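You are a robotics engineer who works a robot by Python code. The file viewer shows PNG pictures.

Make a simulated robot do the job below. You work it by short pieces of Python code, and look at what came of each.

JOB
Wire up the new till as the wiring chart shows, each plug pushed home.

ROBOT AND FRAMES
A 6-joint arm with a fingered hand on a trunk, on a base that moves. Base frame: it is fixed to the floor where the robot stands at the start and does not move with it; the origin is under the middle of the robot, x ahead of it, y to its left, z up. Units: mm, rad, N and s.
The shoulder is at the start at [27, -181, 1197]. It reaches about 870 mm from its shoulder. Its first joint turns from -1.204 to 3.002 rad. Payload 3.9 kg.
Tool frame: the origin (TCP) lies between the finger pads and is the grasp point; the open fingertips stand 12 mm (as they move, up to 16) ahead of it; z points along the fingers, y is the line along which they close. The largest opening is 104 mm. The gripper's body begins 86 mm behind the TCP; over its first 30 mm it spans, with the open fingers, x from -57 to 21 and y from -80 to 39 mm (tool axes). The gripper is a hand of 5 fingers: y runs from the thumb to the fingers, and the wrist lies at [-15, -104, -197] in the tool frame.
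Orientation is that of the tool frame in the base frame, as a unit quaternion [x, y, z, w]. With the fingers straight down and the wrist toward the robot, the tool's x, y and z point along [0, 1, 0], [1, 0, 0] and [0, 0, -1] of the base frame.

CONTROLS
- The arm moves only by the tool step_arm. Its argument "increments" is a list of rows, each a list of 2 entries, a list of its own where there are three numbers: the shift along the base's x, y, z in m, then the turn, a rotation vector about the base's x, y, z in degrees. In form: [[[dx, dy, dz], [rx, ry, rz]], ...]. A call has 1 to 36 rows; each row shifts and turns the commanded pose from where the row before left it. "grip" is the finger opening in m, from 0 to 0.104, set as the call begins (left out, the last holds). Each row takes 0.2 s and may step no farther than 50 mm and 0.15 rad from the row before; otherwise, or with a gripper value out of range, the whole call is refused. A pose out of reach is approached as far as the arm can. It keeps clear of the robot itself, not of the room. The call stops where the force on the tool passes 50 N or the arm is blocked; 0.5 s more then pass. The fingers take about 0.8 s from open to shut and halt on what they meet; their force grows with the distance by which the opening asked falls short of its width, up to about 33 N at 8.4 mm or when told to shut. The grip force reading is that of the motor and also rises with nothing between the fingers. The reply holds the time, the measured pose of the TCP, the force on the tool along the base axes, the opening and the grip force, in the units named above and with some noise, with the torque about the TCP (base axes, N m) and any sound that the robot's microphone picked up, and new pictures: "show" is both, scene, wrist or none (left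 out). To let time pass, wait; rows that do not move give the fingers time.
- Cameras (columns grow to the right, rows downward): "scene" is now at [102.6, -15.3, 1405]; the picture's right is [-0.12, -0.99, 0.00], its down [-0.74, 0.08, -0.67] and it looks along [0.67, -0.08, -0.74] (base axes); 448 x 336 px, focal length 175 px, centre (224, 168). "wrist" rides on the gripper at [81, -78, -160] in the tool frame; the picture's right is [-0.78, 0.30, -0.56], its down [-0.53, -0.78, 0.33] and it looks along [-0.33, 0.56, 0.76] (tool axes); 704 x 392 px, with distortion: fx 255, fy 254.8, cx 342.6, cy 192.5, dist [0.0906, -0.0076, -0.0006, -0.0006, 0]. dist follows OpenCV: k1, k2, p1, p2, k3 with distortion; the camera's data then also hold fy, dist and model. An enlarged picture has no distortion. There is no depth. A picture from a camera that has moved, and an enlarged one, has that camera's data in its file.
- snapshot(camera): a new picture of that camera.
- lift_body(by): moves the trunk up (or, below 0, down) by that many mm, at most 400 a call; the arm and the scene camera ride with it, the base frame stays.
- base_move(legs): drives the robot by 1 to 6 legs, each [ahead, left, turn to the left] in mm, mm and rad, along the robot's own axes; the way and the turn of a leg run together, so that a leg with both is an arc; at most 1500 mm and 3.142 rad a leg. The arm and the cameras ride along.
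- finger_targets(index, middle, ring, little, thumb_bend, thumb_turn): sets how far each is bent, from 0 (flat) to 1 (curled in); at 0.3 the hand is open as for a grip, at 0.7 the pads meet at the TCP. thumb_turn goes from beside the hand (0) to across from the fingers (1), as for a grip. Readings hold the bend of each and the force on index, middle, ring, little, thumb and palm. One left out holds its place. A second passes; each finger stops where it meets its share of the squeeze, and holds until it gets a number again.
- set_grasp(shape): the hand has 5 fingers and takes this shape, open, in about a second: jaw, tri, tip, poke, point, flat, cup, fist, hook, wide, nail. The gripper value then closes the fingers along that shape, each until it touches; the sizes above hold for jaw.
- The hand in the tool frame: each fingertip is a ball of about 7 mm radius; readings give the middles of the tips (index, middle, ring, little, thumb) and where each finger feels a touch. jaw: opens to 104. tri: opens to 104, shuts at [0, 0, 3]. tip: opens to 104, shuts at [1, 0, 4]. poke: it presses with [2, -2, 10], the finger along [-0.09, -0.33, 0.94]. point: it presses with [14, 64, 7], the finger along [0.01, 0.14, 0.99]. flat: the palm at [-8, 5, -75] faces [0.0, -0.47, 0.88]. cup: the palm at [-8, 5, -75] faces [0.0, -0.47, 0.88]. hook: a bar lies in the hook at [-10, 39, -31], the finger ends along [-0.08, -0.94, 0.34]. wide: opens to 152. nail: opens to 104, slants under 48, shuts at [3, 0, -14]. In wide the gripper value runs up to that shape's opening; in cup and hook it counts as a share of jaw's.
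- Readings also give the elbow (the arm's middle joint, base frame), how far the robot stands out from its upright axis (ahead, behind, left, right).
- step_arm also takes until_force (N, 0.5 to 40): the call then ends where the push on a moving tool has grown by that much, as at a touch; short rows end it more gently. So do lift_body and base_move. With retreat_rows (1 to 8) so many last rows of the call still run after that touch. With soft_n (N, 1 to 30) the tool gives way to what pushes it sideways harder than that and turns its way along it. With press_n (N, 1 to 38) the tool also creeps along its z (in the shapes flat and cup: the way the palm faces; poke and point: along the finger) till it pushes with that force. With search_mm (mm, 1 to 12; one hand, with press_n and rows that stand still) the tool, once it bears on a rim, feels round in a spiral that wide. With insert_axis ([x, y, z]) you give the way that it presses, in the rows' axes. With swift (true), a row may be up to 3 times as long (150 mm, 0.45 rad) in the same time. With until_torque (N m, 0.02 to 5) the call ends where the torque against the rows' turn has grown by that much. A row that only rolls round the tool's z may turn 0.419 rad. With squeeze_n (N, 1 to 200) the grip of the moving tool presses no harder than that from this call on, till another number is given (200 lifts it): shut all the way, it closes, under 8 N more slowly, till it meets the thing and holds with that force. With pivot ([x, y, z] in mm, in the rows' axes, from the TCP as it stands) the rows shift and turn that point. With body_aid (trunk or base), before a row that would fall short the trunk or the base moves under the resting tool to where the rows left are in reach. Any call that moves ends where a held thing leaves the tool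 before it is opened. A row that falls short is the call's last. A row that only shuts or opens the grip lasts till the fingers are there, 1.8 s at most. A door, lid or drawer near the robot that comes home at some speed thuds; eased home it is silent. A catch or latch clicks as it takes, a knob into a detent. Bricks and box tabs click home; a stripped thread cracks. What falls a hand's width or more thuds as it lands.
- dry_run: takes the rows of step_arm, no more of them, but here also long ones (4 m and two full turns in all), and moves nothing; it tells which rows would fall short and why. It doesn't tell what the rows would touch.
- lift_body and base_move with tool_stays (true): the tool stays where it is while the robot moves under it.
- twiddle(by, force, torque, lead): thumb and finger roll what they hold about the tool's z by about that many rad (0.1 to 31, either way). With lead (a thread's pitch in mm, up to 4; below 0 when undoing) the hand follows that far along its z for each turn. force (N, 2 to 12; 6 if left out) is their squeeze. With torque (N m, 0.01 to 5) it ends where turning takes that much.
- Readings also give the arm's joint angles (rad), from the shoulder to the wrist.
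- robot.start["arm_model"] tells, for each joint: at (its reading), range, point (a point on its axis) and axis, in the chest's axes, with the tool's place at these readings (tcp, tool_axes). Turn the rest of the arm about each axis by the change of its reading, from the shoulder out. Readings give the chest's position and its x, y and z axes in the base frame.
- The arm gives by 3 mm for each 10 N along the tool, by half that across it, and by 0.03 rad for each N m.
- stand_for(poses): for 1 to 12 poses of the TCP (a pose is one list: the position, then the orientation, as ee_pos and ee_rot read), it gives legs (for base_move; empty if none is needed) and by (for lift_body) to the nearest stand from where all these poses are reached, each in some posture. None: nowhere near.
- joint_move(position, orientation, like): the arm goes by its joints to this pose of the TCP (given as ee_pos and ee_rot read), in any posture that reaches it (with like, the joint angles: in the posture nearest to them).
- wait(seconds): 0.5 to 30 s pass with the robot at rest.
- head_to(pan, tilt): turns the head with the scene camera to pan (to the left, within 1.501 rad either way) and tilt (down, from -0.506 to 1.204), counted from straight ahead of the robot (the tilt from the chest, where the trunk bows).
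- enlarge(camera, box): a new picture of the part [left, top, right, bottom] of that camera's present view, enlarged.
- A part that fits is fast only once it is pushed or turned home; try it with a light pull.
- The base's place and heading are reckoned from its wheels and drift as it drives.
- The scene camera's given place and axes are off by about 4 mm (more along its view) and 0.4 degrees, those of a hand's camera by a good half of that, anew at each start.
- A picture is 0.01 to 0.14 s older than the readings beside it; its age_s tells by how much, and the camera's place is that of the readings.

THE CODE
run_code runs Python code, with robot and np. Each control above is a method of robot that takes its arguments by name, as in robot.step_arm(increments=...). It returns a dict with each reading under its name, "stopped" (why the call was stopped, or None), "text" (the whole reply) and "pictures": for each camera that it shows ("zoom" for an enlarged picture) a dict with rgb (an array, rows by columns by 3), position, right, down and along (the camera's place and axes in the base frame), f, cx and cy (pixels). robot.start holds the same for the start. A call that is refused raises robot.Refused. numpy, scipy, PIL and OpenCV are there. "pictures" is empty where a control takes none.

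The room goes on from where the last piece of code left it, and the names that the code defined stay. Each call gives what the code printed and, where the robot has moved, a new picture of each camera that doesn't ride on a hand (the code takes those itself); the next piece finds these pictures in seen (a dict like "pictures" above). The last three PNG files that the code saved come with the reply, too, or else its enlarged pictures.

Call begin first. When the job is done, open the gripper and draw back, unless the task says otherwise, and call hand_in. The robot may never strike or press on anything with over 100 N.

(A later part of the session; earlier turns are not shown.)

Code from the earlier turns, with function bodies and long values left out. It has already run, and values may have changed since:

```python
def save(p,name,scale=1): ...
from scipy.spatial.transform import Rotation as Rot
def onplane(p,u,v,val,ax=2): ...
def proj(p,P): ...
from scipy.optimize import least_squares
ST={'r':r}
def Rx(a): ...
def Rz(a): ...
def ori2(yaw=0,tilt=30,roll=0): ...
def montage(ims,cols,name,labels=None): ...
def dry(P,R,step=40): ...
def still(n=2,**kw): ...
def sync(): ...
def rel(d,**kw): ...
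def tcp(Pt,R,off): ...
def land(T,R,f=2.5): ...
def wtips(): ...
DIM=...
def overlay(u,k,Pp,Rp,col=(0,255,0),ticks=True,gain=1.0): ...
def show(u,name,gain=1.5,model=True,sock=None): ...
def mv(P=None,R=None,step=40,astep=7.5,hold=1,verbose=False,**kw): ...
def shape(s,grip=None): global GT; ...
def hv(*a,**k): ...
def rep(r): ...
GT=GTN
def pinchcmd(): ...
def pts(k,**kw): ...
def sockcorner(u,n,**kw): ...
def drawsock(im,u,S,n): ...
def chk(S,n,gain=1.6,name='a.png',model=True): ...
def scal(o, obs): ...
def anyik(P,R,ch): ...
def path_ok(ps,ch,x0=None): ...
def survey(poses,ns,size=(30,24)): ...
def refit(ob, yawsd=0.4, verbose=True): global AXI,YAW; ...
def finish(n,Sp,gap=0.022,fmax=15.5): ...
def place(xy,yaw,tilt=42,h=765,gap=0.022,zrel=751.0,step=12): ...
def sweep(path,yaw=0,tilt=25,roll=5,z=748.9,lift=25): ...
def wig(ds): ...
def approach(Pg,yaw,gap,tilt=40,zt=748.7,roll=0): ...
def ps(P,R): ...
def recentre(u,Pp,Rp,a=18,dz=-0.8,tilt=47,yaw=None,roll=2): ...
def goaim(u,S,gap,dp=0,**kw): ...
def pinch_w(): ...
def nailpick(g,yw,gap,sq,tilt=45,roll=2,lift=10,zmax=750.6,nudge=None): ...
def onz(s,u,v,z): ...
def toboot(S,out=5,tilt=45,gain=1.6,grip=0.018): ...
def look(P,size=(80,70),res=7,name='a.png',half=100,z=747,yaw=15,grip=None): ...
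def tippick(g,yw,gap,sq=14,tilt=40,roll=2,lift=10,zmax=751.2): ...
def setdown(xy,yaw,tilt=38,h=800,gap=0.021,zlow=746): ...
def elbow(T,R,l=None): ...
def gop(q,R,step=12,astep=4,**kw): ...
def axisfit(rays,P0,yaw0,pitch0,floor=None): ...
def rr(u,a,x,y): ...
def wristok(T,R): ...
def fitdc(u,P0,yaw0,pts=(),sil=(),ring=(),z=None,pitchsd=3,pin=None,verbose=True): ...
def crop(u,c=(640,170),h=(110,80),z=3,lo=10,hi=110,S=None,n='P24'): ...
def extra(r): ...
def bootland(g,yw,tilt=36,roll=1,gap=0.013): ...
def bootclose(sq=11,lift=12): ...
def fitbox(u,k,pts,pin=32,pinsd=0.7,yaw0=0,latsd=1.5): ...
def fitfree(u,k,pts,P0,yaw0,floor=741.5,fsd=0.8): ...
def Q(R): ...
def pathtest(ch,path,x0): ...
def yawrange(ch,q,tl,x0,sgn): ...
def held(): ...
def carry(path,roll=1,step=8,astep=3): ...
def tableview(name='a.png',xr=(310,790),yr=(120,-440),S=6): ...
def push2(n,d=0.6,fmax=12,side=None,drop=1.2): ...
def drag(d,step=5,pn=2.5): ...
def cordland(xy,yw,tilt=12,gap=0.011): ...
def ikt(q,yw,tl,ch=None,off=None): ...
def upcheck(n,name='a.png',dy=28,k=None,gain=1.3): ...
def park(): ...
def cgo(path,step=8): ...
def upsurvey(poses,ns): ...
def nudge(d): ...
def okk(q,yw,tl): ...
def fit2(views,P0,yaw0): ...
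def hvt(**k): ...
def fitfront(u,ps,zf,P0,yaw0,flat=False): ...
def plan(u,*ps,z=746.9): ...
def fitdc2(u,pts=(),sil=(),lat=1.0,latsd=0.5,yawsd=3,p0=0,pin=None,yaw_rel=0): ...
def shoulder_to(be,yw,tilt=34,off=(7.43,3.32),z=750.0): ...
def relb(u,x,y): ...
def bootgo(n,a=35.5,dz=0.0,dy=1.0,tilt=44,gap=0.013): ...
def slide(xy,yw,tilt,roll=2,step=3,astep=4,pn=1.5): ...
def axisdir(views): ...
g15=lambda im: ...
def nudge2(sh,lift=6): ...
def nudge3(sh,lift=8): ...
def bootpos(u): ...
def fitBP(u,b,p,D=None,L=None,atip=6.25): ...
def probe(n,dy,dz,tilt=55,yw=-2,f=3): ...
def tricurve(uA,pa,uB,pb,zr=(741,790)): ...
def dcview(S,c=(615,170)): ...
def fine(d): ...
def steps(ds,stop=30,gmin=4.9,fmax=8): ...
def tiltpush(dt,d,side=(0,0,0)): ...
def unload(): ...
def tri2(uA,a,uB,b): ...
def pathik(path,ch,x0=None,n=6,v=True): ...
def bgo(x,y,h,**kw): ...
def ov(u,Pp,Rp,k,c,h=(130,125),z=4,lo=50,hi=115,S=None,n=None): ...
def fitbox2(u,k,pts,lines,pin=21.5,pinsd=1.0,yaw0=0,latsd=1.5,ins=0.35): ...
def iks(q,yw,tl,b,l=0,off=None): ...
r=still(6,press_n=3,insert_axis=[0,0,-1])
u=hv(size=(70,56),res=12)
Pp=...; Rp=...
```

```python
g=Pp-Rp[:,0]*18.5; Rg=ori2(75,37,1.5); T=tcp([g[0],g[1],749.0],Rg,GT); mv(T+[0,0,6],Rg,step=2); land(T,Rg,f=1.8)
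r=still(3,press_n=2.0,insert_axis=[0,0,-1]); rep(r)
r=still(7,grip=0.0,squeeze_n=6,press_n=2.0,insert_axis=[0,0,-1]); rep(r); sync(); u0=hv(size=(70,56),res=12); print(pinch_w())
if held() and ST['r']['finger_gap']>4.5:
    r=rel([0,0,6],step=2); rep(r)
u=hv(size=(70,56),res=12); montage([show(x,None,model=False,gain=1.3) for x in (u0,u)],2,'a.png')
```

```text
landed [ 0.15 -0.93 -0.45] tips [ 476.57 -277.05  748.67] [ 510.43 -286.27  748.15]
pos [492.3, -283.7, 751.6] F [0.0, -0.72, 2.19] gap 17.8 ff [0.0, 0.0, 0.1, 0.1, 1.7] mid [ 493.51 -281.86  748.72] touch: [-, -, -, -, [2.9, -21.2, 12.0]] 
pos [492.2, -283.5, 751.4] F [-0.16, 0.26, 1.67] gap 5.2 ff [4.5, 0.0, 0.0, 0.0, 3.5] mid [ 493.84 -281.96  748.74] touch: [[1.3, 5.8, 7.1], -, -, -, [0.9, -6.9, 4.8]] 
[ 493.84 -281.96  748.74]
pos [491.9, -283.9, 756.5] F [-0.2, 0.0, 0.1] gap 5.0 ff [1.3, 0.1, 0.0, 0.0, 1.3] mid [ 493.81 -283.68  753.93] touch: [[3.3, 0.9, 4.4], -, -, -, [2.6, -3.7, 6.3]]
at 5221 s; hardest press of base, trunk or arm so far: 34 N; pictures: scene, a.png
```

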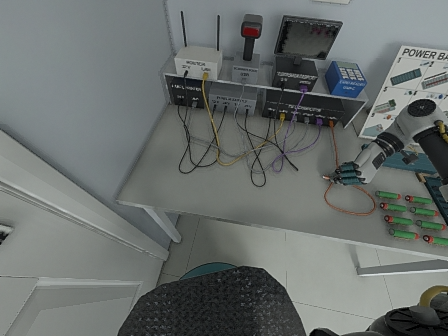

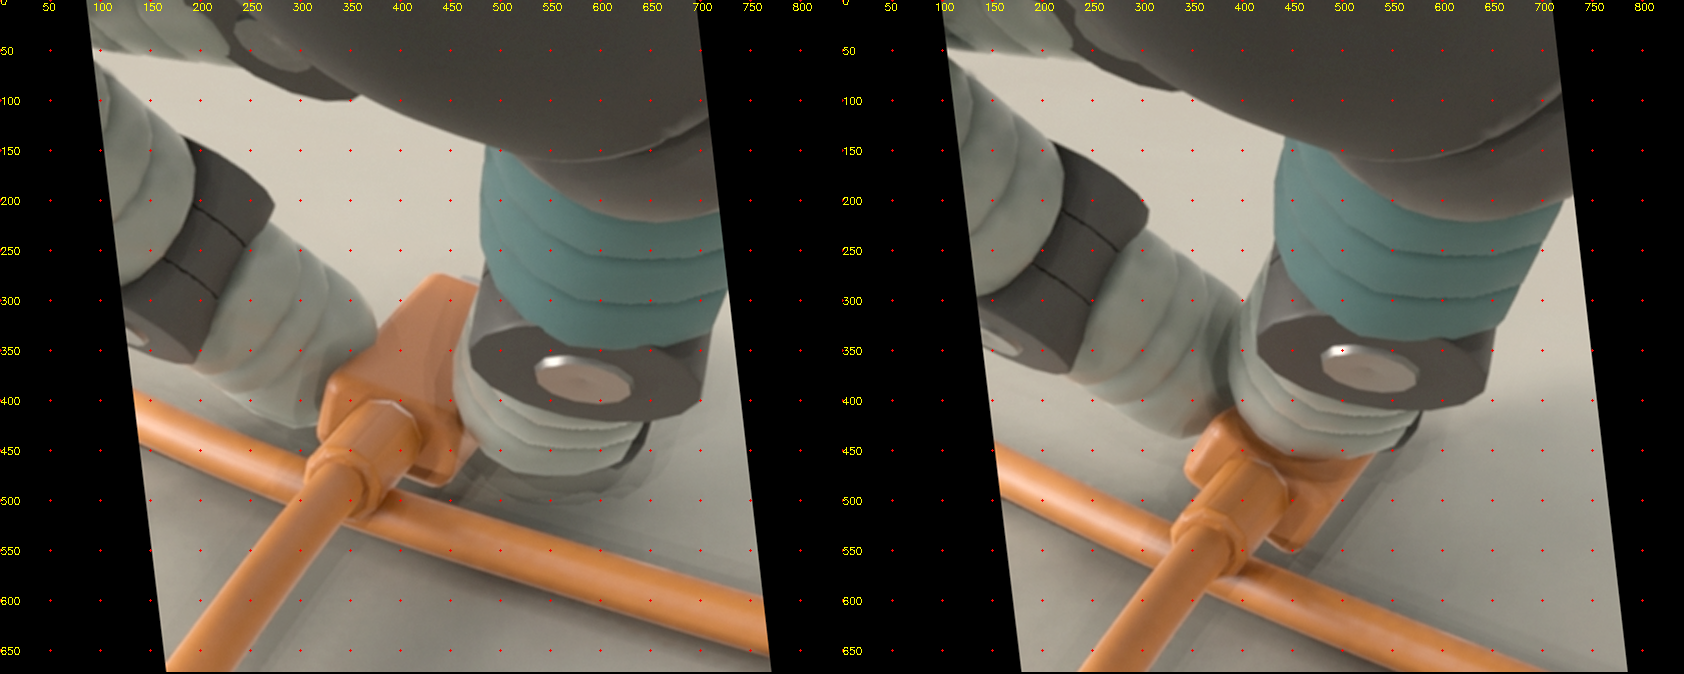

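```python
still(4,grip=0.020); rel([0,0,28],step=7); print(pinch_w())
u=hv(size=(80,60),res=11,at=[494,-280,746]); show(u,'a.png',model=False,gain=1.3); tableview('b.png',xr=(330,700),yr=(-120,-460))
```

```text
[ 492.62 -282.23  783.18]
at 5225 s; hardest press of base, trunk or arm so far: 34 N; pictures: scene, a.png, b.png
```

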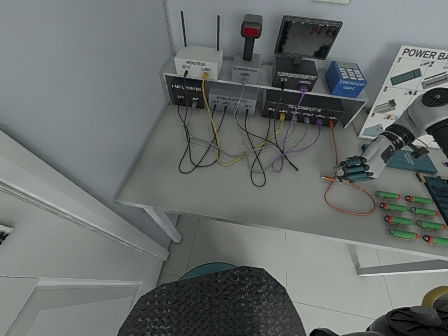

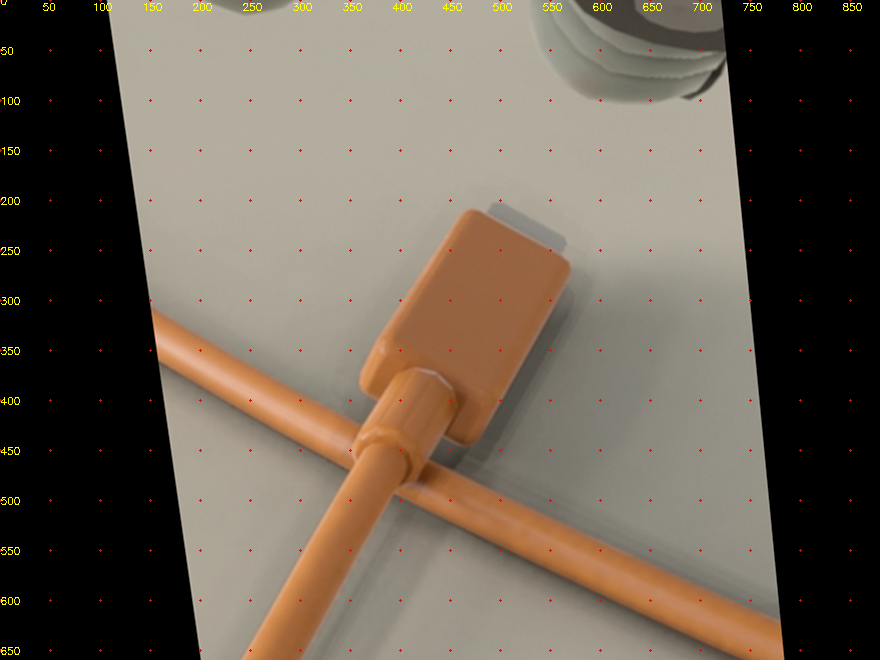

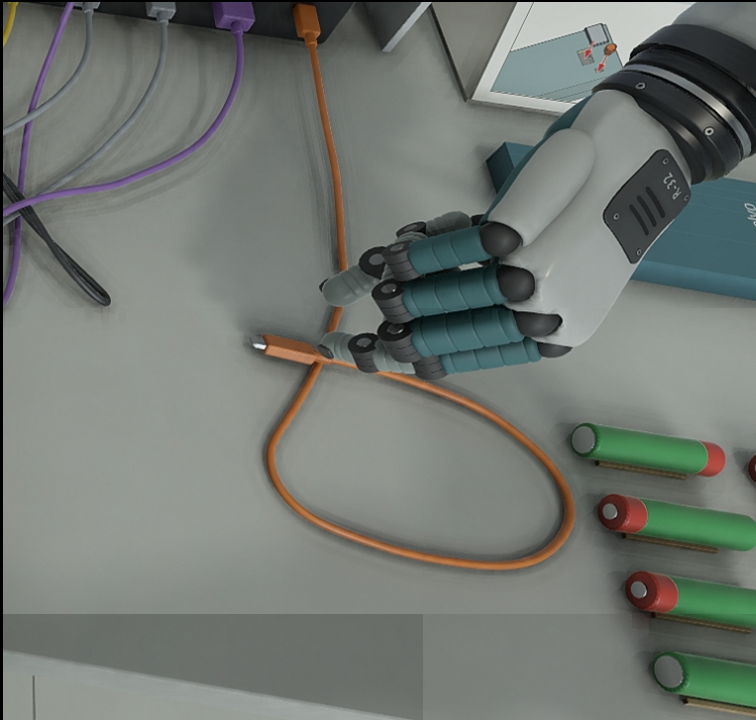

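```python
def fitfree2(u,k,pts,P0,yaw0,roll0=0,floor=741.5,fsd=0.6):
    d=DIM[k]; R0=Rz(yaw0)@Rx(roll0); sc=u['f']/np.linalg.norm(P0-u['position'])
    def get(v): return P0+v[:3],R0@Rot.from_rotvec(np.radians(v[3:])).as_matrix()
    def f(v):
        Pp,Rp=get(v); e=[]
        for a,w,h,x,y in pts: e+=list((proj(u,Pp+Rp@[a,w,h])[0]-[x,y])/sc/0.3)
        low=min((Pp+Rp@[a,s*(d['w']/2-0.6),-d['h']/2])[2] for a in (-0.8,-d['L']+0.8) for s in (-1,1))
        return np.array(e+[(low-floor)/fsd,v[3]/30])
    s=least_squares(f,np.zeros(6)); Pp,Rp=get(s.x)
    print('front',Pp,'ypr',Rot.from_matrix(Rp).as_euler('ZYX',degrees=True)*[1,-1,1],'res',np.round(s.fun,1)); return Pp,Rp
Pp,Rp=fitfree2(u,'usbc',pts('usbc',ftl=(469,210),ftr=(569,262),rtl=(384,340),rtr=(486,402),rbr=(470,444),rbl=(361,386),boot=(388,458)),np.array([497,-263,746.]),82,20)
q=Pp+Rp@[-12,1.5,3.5]; print(q)
still(5,grip=0.0,squeeze_n=4); Rg=ori2(68,30,1); T=tcp([q[0],q[1],q[2]+7],Rg,GT); mv(T+[0,0,12],Rg,step=5,astep=3); mv(T+[0,0,8],Rg,step=2)
r=mv(T+[0,0,-6],Rg,step=1,until_force=2); rep(r); r=still(3,press_n=2,insert_axis=[0,0,-1]); rep(r); sync(); u0=hv(size=(70,56),res=10)
rel([0,0,8],step=2); rel([0,0,24],step=8); print(pinch_w())
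u=hv(size=(80,60),res=11,at=[494,-280,746]); montage([show(x,None,model=False,gain=1.3) for x in (u,u0)],2,'a.png')
```

```text
front [ 497.96 -266.07  745.82] ypr [82.24 -0.02 21.66] res [-0.8 -1.3  1.2  0.2 -1.2 -1.1  3.3 -1.1 -0.1  1.7 -1.6  0.7 -0.8  0.3 -1.5  0.1]
[ 496.24 -277.94  749.63]
pos [496.2, -279.4, 757.4] F [-0.6, -0.6, 0.9] gap 0.0 ff [0.1, 0.1, 0.0, 0.0, 0.0] mid [ 497.81 -278.45  754.02]  ["stopped in row 14: the force on the tool changed by as much as was asked; the commanded pose now lies on the row's line, as far along as the tool got"]
pos [495.0, -278.9, 757.9] F [-0.18, -0.08, 2.06] gap 0.0 ff [0.0, 0.0, 0.0, 0.0, 0.1] mid [ 496.62 -277.96  754.52]  
[ 499.84 -278.89  785.23]
at 5237 s; hardest press of base, trunk or arm so far: 34 N; pictures: scene, a.png
```

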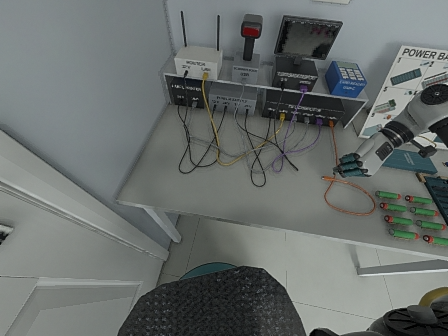

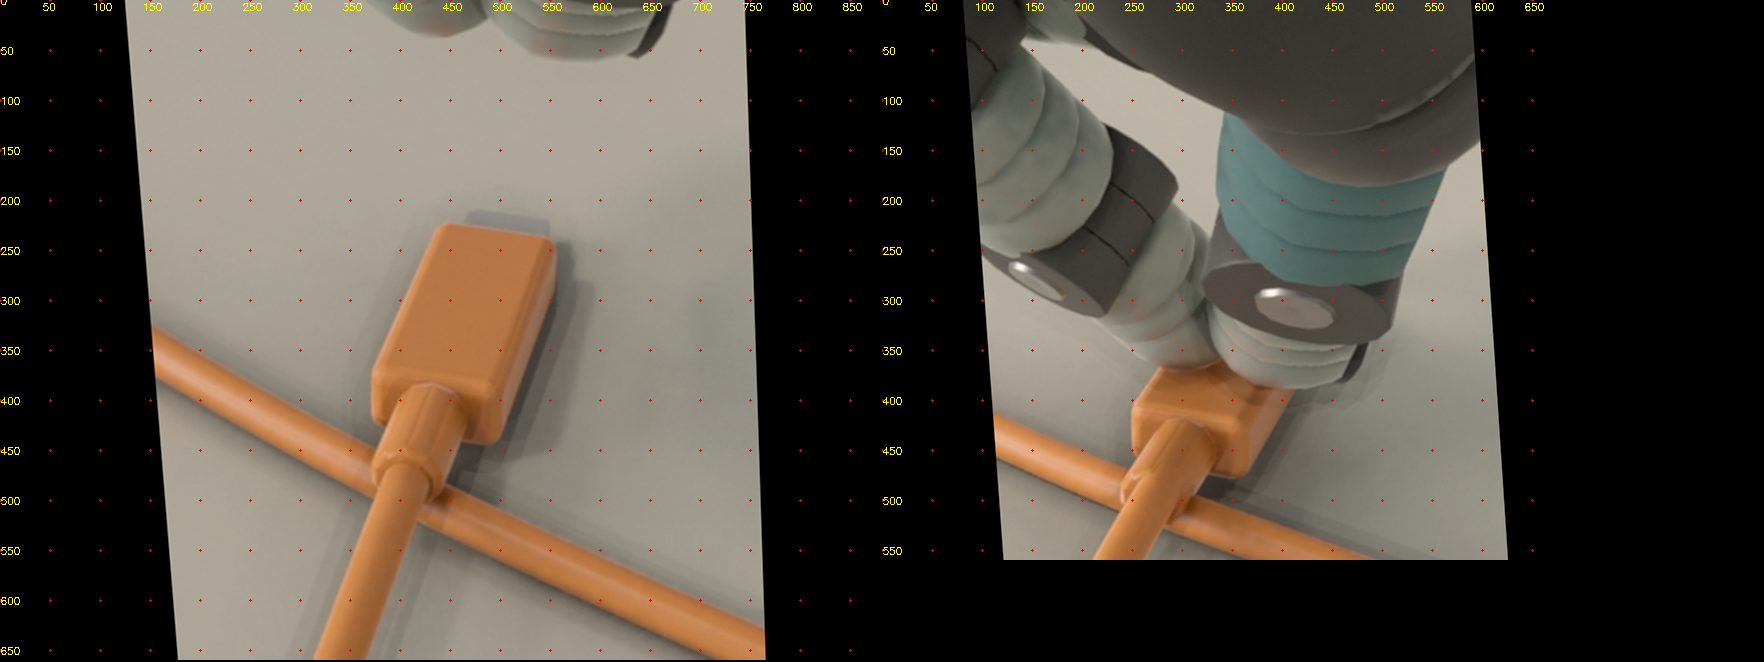

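```python
Pp,Rp=fitfree2(u,'usbc',pts('usbc',ftl=(441,224),ftr=(554,239),rtl=(373,375),rtr=(496,392),rbr=(493,443),rbl=(372,420),boot=(407,470)),np.array([497,-264,745.]),82,0)
LEG=[onplane(u,x,y,743.3) for x,y in ((200,385),(300,440),(500,535),(650,600))]; print(np.round(LEG,1))
shape('nail',0.021); g=Pp-Rp[:,0]*11
for yw,tl in ((72,30),(70,28),(68,25),(66,25),(64,22)):
    R=ori2(yw,tl,1); T=tcp([g[0],g[1],747.0],R,GT); print(yw,tl,dry(T,R)[:70])
```

```text
front [ 497.94 -266.81  744.37] ypr [82.45 -4.51 -0.  ] res [-0.8 -0.5  0.6  0.4 -0.5 -2.9  0.9 -1.6  1.1  0.7 -0.3  1.3 -1.   2.3 -0.9 -0. ]
[[ 473.1 -287.   743.3]
 [ 483.2 -293.3  743.3]
 [ 501.8 -303.   743.3]
 [ 514.7 -309.1  743.3]]
72 30 every row is in reach
70 28 every row is in reach
68 25 every row is in reach
66 25 every row is in reach
64 22 every row is in reach
at 5243 s; hardest press of base, trunk or arm so far: 34 N; pictures: scene
```

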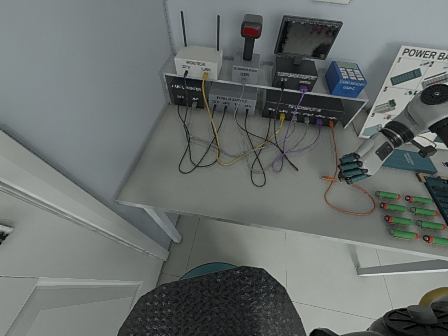

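```python
Rg=ori2(70,27,0); T=tcp([g[0],g[1],749.5],Rg,GT); mv(T+[0,0,25],Rg,step=6,astep=3); mv(T+[0,0,12],Rg,step=4); mv(T+[0,0,11],Rg); land(T,Rg)
r=still(4,press_n=2.5,insert_axis=[0,0,-1]); rep(r); u0=hv(size=(80,50),res=10)
r=still(7,grip=0.0,squeeze_n=7,press_n=2.5,insert_axis=[0,0,-1]); rep(r)
sync(); r=rel([0,0,9],step=3); rep(r); u1=hv(size=(80,60),res=10)
montage([show(x,None,model=False,gain=1.3) for x in (u0,u1)],2,'a.png')
```

```text
landed [-0.62 -0.16 -1.44] tips [ 478.13 -272.03  747.46] [ 512.42 -283.07  748.73]
pos [498.3, -269.3, 736.3] F [-0.32, 0.8, 2.08] gap 21.3 ff [2.6, 0.0, 0.0, 0.1, 0.0] mid [ 495.65 -277.26  748.08] touch: [[6.2, 13.6, -7.4], -, -, -, -] 
pos [498.2, -267.7, 736.9] F [-0.26, 0.05, 2.22] gap 9.8 ff [5.0, 0.0, 0.0, 0.0, 3.2] mid [ 496.26 -276.94  749.03] touch: [[4.1, 6.3, -10.0], -, -, -, [2.6, -6.8, -16.2]] 
pos [499.7, -269.2, 744.3] F [-0.8, 0.3, 0.7] gap 8.0 ff [2.8, 0.0, 0.0, 0.1, 2.8] mid [ 498.5  -277.72  755.05] touch: [[3.0, 5.1, -12.1], -, -, -, [3.0, -6.0, -14.0]]
at 5253 s; hardest press of base, trunk or arm so far: 34 N; pictures: scene, a.png
```

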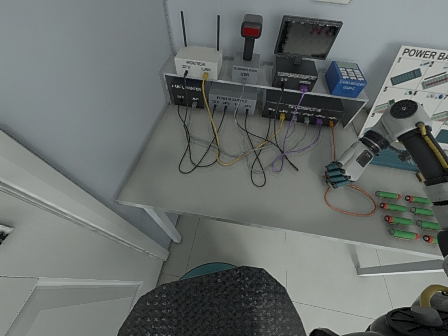

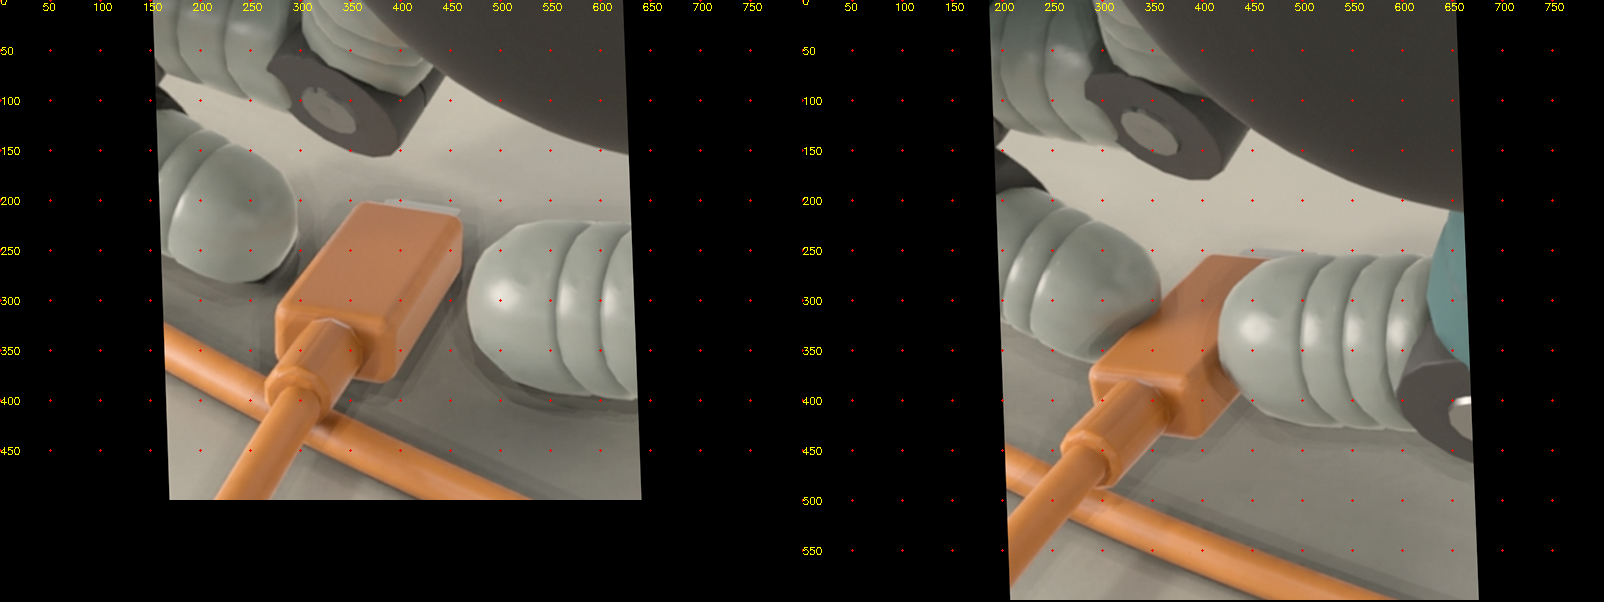

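```python
ok=carry([((498.5,-279,762),68,27),((499.5,-290.5,761),63,27)],roll=0,step=3)
u=hv(size=(80,60),res=11); Pp,Rp=None,None; show(u,'a.png',model=False,gain=1.3); print(pinch_w())
```

```text
(498.5, -279, 762) 68 gap 8.0 2.8 2.8 [-0.3, 0.4, 1.0] 
(499.5, -290.5, 761) 63 gap 8.0 2.7 2.8 [0.3, -0.1, -0.7] 
[ 502.75 -291.46  759.11]
at 5256 s; hardest press of base, trunk or arm so far: 34 N; pictures: scene, a.png
```

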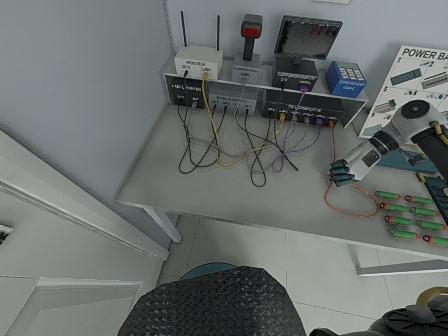

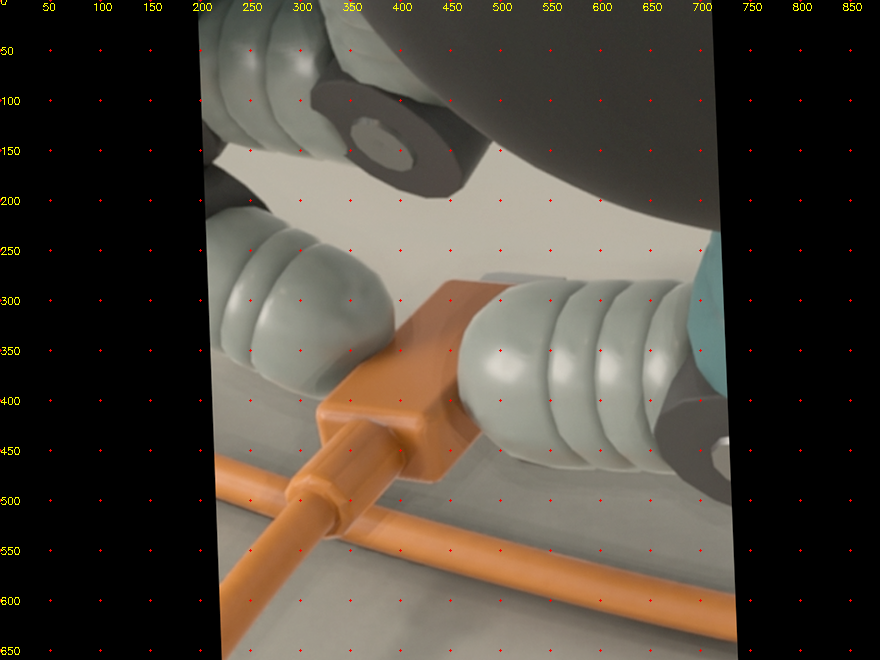

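```python
Pp,Rp=fitbox2(u,'usbc',pts('usbc',ftl=(449,282),rtl=(319,408),rtr=(421,420),rbr=(430,482),boot=(312,507)),[],pin=12,pinsd=2,yaw0=65)
LEG=np.array([onplane(u,x,y,743.3) for x,y in ((230,482),(400,541),(550,581),(700,612))]); ax=np.r_[Rp[:2,0]/np.linalg.norm(Rp[:2,0]),0]; lf=np.array([-ax[1],ax[0],0])
A=np.c_[(LEG-Pp)@ax,(LEG-Pp)@lf]; print(LEG.round(1),A.round(1)); a0=-np.interp(0,A[::-1,1],A[::-1,0]); print('support at a',a0)
```

```text
plug front [ 508.2  -279.16  755.97] ypr [ 62.24   1.55 -11.13] pinch in plug [-13.46  -0.11   3.9 ] res [ 0.1  0.1 -1.6 -0.7  0.5  0.   1.8  0.6 -0.8  0.1 -0.7 -0.7 -1.1 -0.1 -0.2]
[[ 482.3 -289.8  743.3]
 [ 498.9 -298.3  743.3]
 [ 512.5 -303.6  743.3]
 [ 525.4 -307.4  743.3]] [[-21.4  18. ]
 [-21.3  -0.7]
 [-19.7 -15.2]
 [-17.  -28.4]]
support at a 21.291541552247885
at 5256 s; hardest press of base, trunk or arm so far: 34 N; pictures: none, as the robot has not moved
```

```python
r=rel([0,0,-10],step=1,until_force=1.3); rep(r); u0=hv(size=(70,56),res=10)
r=still(5,grip=0.019); rep(r); u1=hv(size=(70,56),res=10)
rel([0,0,8],step=3); rel([0,0,24],step=8); print(pinch_w())
if pinch_w()[2]>775: shape('tip',0.019)
Rg=ori2(68,34,0.5); T=tcp([500,-293,776],Rg,GT); print(dry(T,Rg)[:80]); mv(T,Rg,step=8,astep=4)
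u=hv(size=(80,60),res=11,at=[501,-293,747]); montage([show(x,None,model=False,gain=1.3) for x in (u0,u1)],2,'b.png'); show(u,'a.png',model=False,gain=1.3)
```

```text
pos [501.9, -283.0, 737.8] F [0.6, 0.0, 1.8] gap 8.1 ff [2.9, 0.0, 0.0, 0.1, 3.4] mid [ 499.2  -291.71  749.2 ] touch: [[2.5, 5.0, -12.6], -, -, -, [3.3, -6.5, -13.0]] ["stopped in row 10: the force on the tool changed by as much as was asked; the commanded pose now lies on the row's line, as far along as the tool got"]
pos [501.8, -283.0, 737.6] F [-0.2, 0.23, 0.88] gap 21.0 ff [0.1, 0.0, 0.1, 0.1, 0.1] mid [ 498.04 -291.92  749.  ]  
[ 498.82 -292.08  782.55]
every row is in reach
at 5269 s; hardest press of base, trunk or arm so far: 34 N; pictures: scene, b.png, a.png
```

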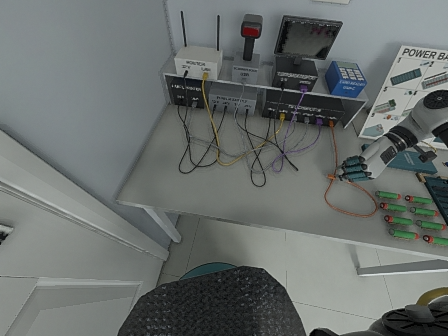

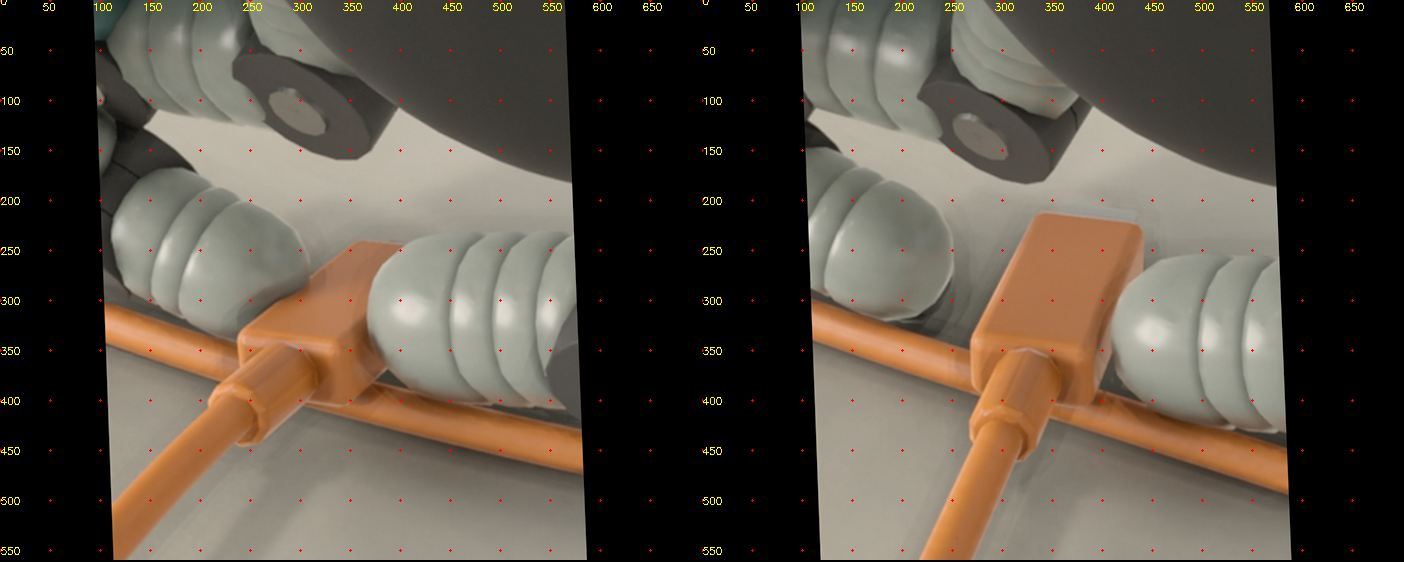

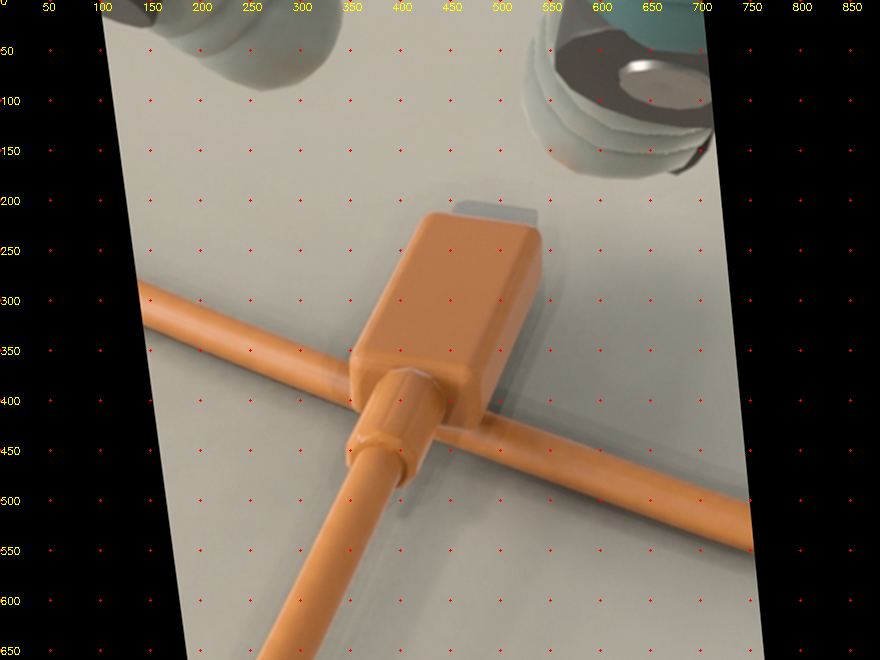

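```python
PT=pts('usbc',ftl=(431,213),ftr=(540,228),rtl=(352,358),rtr=(474,374),rbr=(472,428),rbl=(353,405),boot=(381,460),Ttl=(458,202),Ttr=(537,211))
def fitany(u,k,pts,P0,yaw0,zc,a=22,zsd=0.6):
    R0=Rz(yaw0); sc=u['f']/np.linalg.norm(P0-u['position'])
    def get(v): return P0+v[:3],R0@Rot.from_rotvec(np.radians(v[3:])).as_matrix()
    def f(v):
        Pp,Rp=get(v); e=[]
        for a_,w,h,x,y in pts: e+=list((proj(u,Pp+Rp@[a_,w,h])[0]-[x,y])/sc/0.3)
        return np.array(e+[((Pp-Rp[:,0]*a)[2]-zc)/zsd])
    s=least_squares(f,np.zeros(6)); Pp,Rp=get(s.x)
    print('front',Pp,'ypr',Rot.from_matrix(Rp).as_euler('ZYX',degrees=True)*[1,-1,1],'res',np.round(s.fun,1)); return Pp,Rp
Pp,Rp=fitany(u,'usbc',PT,np.array([503,-279,747.]),78,748.5,zsd=0.3)
LEG=np.array([onplane(u,x,y,743.3) for x,y in ((200,325),(300,366),(550,454),(700,506))]); ax=np.r_[Rp[:2,0]/np.linalg.norm(Rp[:2,0]),0]; lf=np.array([-ax[1],ax[0],0])
A=np.c_[(LEG-Pp)@ax,(LEG-Pp)@lf]; print(LEG.round(1),A.round(1))
save(dict(rgb=overlay(u,'usbc',Pp,Rp,gain=1.3)),'a.png')
```

```text
front [ 504.18 -280.83  748.11] ypr [79.01 -0.61  0.13] res [-2.3  0.1  0.4  0.7 -0.8 -2.3  1.1 -1.   1.4  1.1 -0.7  1.9 -0.5  0.1  0.9 -0.8  0.6 -0.1 -0.5]
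[[ 478.1 -288.5  743.3]
 [ 488.3 -294.5  743.3]
 [ 511.6 -306.   743.3]
 [ 524.5 -312.3  743.3]] [[-12.5  24.1]
 [-16.4  13. ]
 [-23.3 -12.1]
 [-27.  -25.9]]
at 5269 s; hardest press of base, trunk or arm so far: 34 N; pictures: a.png
```

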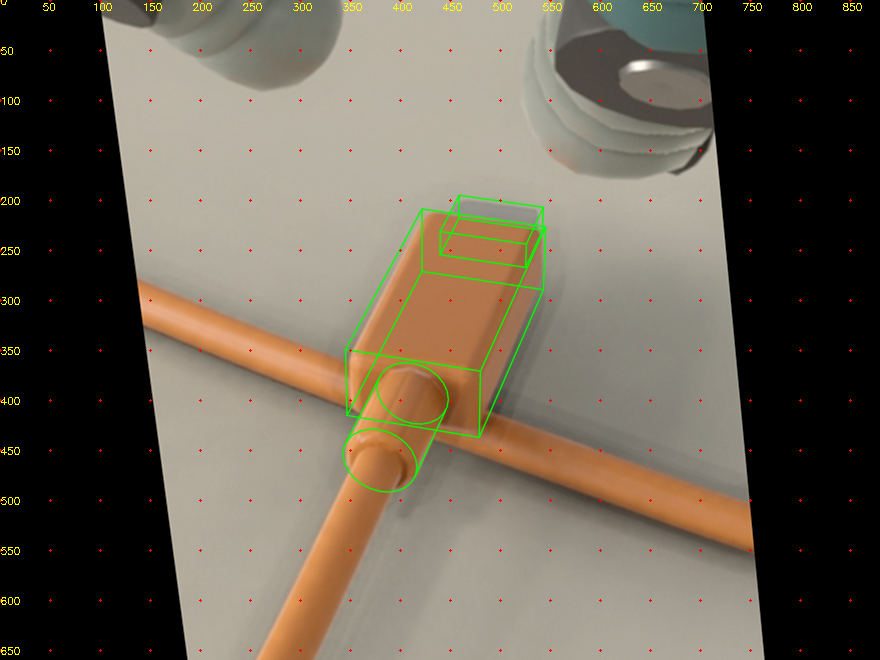

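```python
g=Pp-Rp[:,0]*12.0
Rg=ori2(70,40,0.5); T=tcp([g[0],g[1],749.0],Rg,GT); print(dry(T,Rg)[:60]); mv(T+[0,0,18],Rg,step=4,astep=3); mv(T+[0,0,10],Rg,step=3); mv(T+[0,0,9],Rg); print(pinch_w()-g)
e=g-pinch_w(); T=T+np.r_[np.clip(e[:2],-1,1)*0.6,0]; land(T,Rg,f=1.5); rep(still(3))
u=hv(size=(70,56),res=12); show(u,'a.png',model=False,gain=1.3); print(Rp.T@(wtips()[0]-Pp),Rp.T@(wtips()[1]-Pp))
```

```text
every row is in reach
[-0.31  0.79  9.95]
landed [ 0.39 -1.56  1.25] tips [ 486.67 -287.44  750.19] [ 517.82 -300.1   750.27]
pos [501.4, -295.8, 752.9] F [0.0, -0.65, 0.95] gap 21.0 ff [0.1, 0.1, 0.0, 0.1, 0.1] mid [ 502.25 -293.37  750.23]  
[-9.46 16.01  1.84] [-15.94 -16.99   1.93]
at 5274 s; hardest press of base, trunk or arm so far: 34 N; pictures: scene, a.png
```

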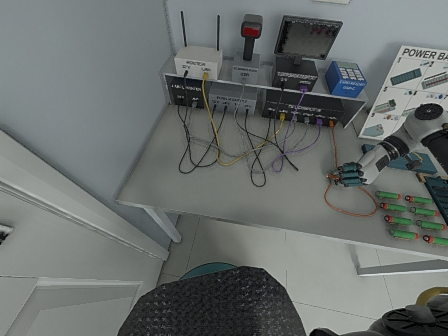

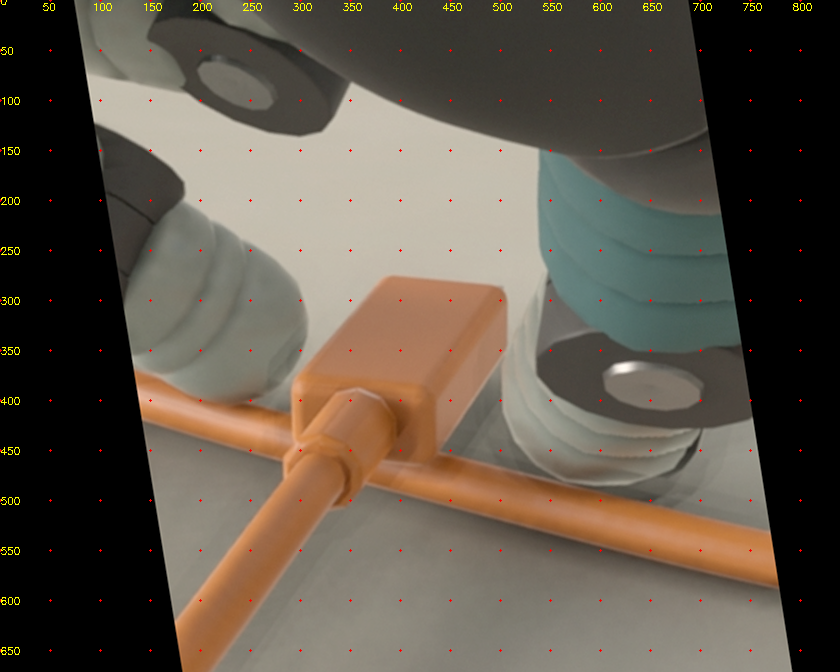

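```python
sync(); r=rel([0,0,-1.4],step=0.7); r=still(2); rep(r); print(Rp.T@(wtips()[0]-Pp),Rp.T@(wtips()[1]-Pp)); u0=hv(size=(70,56),res=9)
r=still(8,grip=0.0,squeeze_n=7); rep(r); u1=hv(size=(70,56),res=9)
if held() and ST['r']['finger_gap']>4.5:
    r=rel([0,0,8],step=2); rep(r)
u=hv(size=(70,56),res=9); montage([show(x,None,model=False,gain=1.3) for x in (u0,u1,u)],3,'a.png')
```

```text
pos [501.1, -295.7, 752.4] F [0.4, -0.02, 2.54] gap 21.4 ff [0.0, 0.0, 0.0, 0.1, 0.0] mid [ 502.15 -293.73  749.68]  
[-10.23  15.74   1.35] [-15.9  -16.67   1.53]
pos [500.6, -294.3, 753.0] F [-0.81, 0.47, 4.51] gap 0.0 ff [9.6, 0.1, 0.0, 0.1, 8.9] mid [ 501.06 -291.57  749.16] touch: [[0.8, 9.6, 7.2], -, -, -, [-0.2, -4.2, 5.6]]
at 5280 s; hardest press of base, trunk or arm so far: 34 N; pictures: scene, a.png
```

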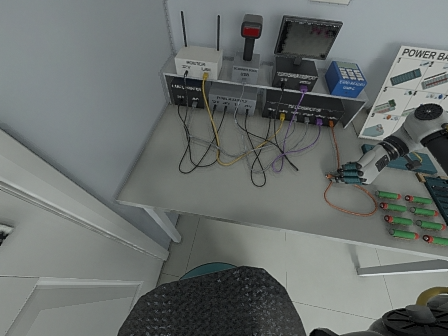

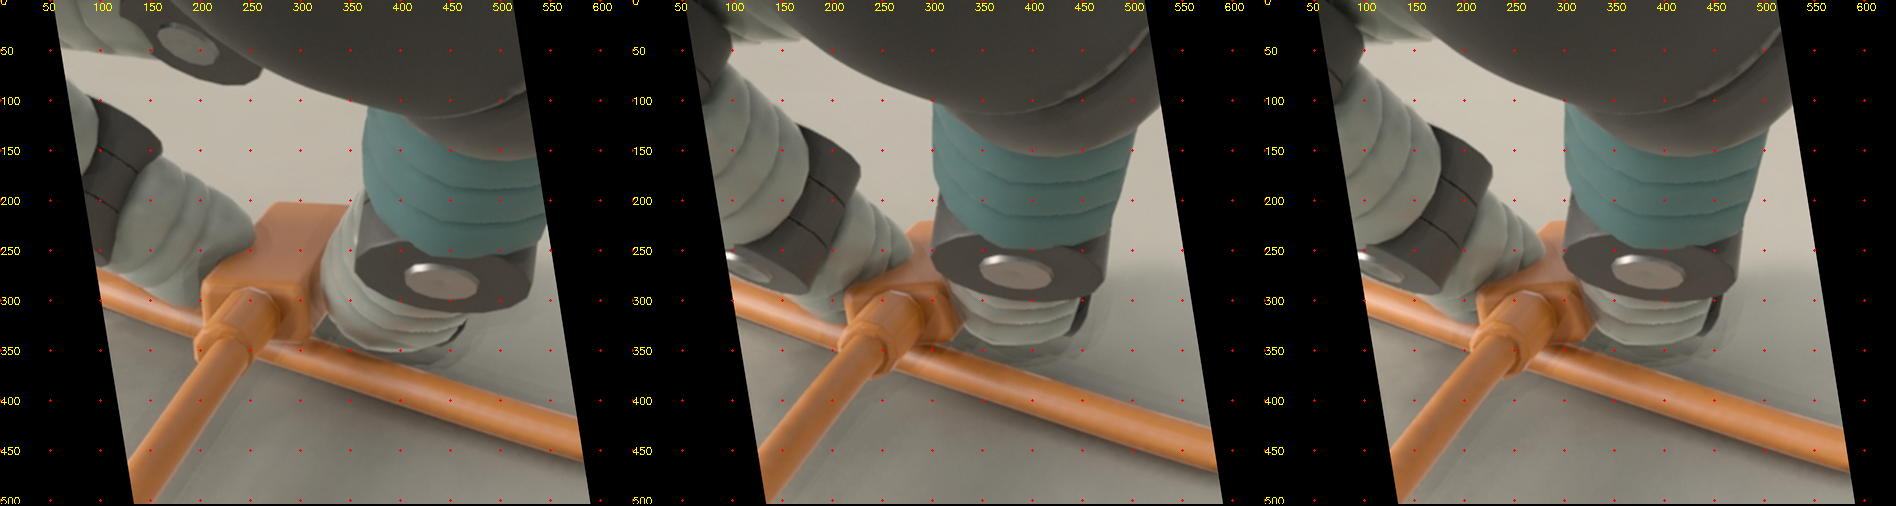

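```python
still(5,grip=0.020); sync(); rel([0,0,8],step=3); rel([0,0,20],step=7); print(pinch_w())
u=hv(size=(80,60),res=11,at=[501,-293,747]); show(u,'a.png',model=False,gain=1.3)
```

```text
[ 502.25 -293.    778.96]
at 5286 s; hardest press of base, trunk or arm so far: 34 N; pictures: scene, a.png
```

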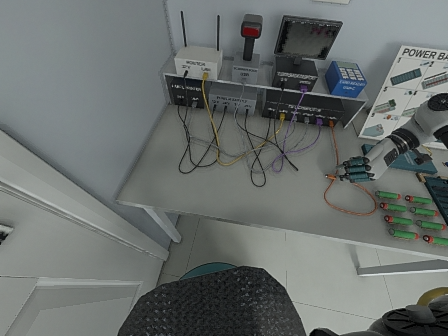

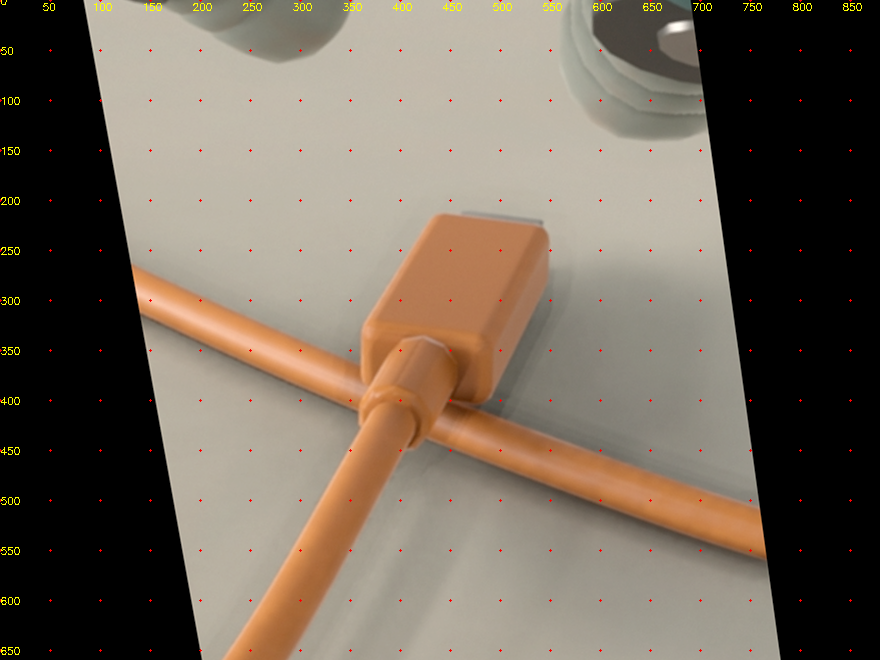

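```python
PT=pts('usbc',ftl=(439,214),ftr=(548,229),rtl=(363,324),rtr=(488,340),rbr=(484,401),boot=(392,418),Ttl=(463,212),Ttr=(543,221))
for zc in (748.5,747.5):
    Pp,Rp=fitany(u,'usbc',PT,np.array([503,-279,747.]),78,zc,a=23,zsd=0.2)
    LEG=np.array([onplane(u,x,y,743.3) for x,y in ((200,320),(300,366),(550,453),(700,511))]); ax=np.r_[Rp[:2,0]/np.linalg.norm(Rp[:2,0]),0]; lf=np.array([-ax[1],ax[0],0])
    A=np.c_[(LEG-Pp)@ax,(LEG-Pp)@lf]; print(LEG.round(1).tolist(),A.round(1).tolist())
save(dict(rgb=overlay(u,'usbc',Pp,Rp,gain=1.3)),'a.png')
```

```text
front [ 504.24 -277.83  747.23] ypr [81.22 -3.1   0.58] res [-2.2  0.4 -0.   0.4 -0.4 -0.8  0.2 -0.3  0.7  1.1 -0.  -0.2  1.4 -0.5  0.4 -0.2 -0.1]
[[477.6, -287.1, 743.3], [488.3, -294.6, 743.3], [512.0, -306.9, 743.3], [524.9, -314.5, 743.3]] [[-13.2, 25.0], [-19.0, 13.2], [-27.6, -12.1], [-33.1, -26.1]]
front [ 504.1  -276.13  746.35] ypr [81.12 -2.81  0.59] res [-2.1  0.5 -0.2  0.4 -0.2 -0.7  0.  -0.2  0.6  0.9  0.1 -0.2  1.5 -0.5  0.3 -0.3 -0.1]
[[477.6, -287.1, 743.3], [488.3, -294.6, 743.3], [512.0, -306.9, 743.3], [524.9, -314.5, 743.3]] [[-14.9, 24.5], [-20.7, 12.7], [-29.2, -12.6], [-34.7, -26.5]]
at 5286 s; hardest press of base, trunk or arm so far: 34 N; pictures: a.png
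```

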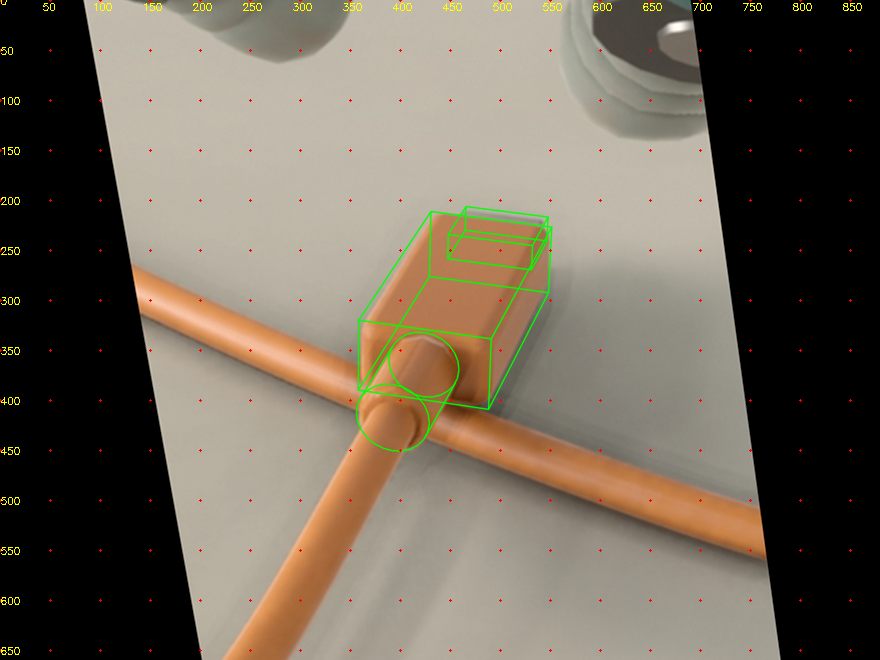

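```python
Pp,Rp=fitany(u,'usbc',PT,np.array([503,-279,747.]),78,748.3,a=23,zsd=0.2)
g=Pp-Rp[:,0]*13.8
Rg=ori2(73,38,0.0); T=tcp([g[0],g[1],749.0],Rg,GT); print(dry(T,Rg)[:60]); mv(T+[0,0,18],Rg,step=4,astep=3,grip=0.017); mv(T+[0,0,8],Rg,step=3); mv(T+[0,0,7],Rg); print(pinch_w()-g)
r=mv(T+[0,0.8,-3],Rg,step=0.8,until_force=1.2); r=still(3); rep(r); print(wtips())
u=hv(size=(70,56),res=12); show(u,'a.png',model=False,gain=1.3); print(Rp.T@(wtips()[0]-Pp),Rp.T@(wtips()[1]-Pp))
```

```text
front [ 504.21 -277.49  747.05] ypr [81.2  -3.04  0.58] res [-2.2  0.4 -0.1  0.4 -0.4 -0.8  0.2 -0.3  0.7  1.   0.  -0.2  1.4 -0.5  0.4 -0.2 -0.1]
every row is in reach
[ 0.45 -1.52  7.49]
pos [501.6, -292.0, 752.3] F [-0.15, -0.27, 0.89] gap 16.2 ff [0.0, 0.0, 0.1, 0.1, 1.1] mid [ 503.13 -290.42  749.32] touch: [-, -, -, -, [3.4, -20.0, 11.5]] 
(array([ 487.89, -285.88,  748.93]), array([ 518.36, -294.96,  749.71]))
[-10.96  14.75   1.15] [-15.3  -16.75   2.02]
at 5292 s; hardest press of base, trunk or arm so far: 34 N; pictures: scene, a.png
```

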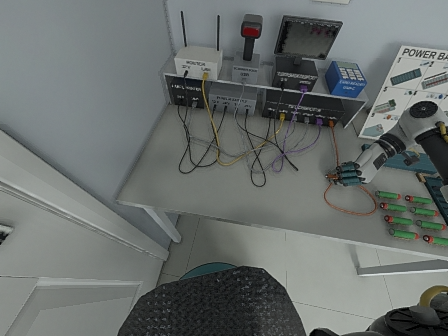

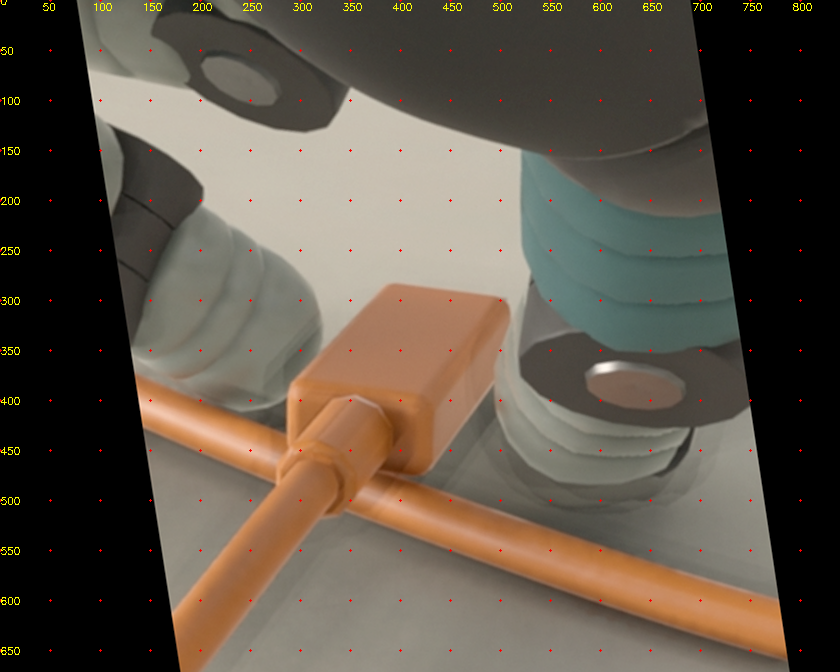

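```python
sync(); r=still(8,grip=0.0,squeeze_n=5); rep(r); u1=hv(size=(70,56),res=12)
if held() and ST['r']['finger_gap']>4.5:
    r=rel([0,0,8],step=2); rep(r)
u=hv(size=(70,56),res=12); montage([show(x,None,model=False,gain=1.3) for x in (u1,u)],2,'a.png')
```

```text
pos [501.5, -291.9, 752.5] F [-0.51, -0.07, 2.19] gap 6.2 ff [5.7, 0.0, 0.0, 0.0, 4.0] mid [ 501.76 -289.66  749.92] touch: [[0.5, 9.0, 7.3], -, -, -, [0.1, -5.5, 3.0]] 
pos [500.8, -292.5, 760.2] F [0.3, -0.4, 0.3] gap 4.6 ff [4.1, 0.1, 0.0, 0.1, 4.1] mid [ 501.81 -290.55  756.87] touch: [[-0.4, 5.8, 5.6], -, -, -, [0.0, -6.0, 3.0]]
at 5297 s; hardest press of base, trunk or arm so far: 34 N; pictures: scene, a.png
```

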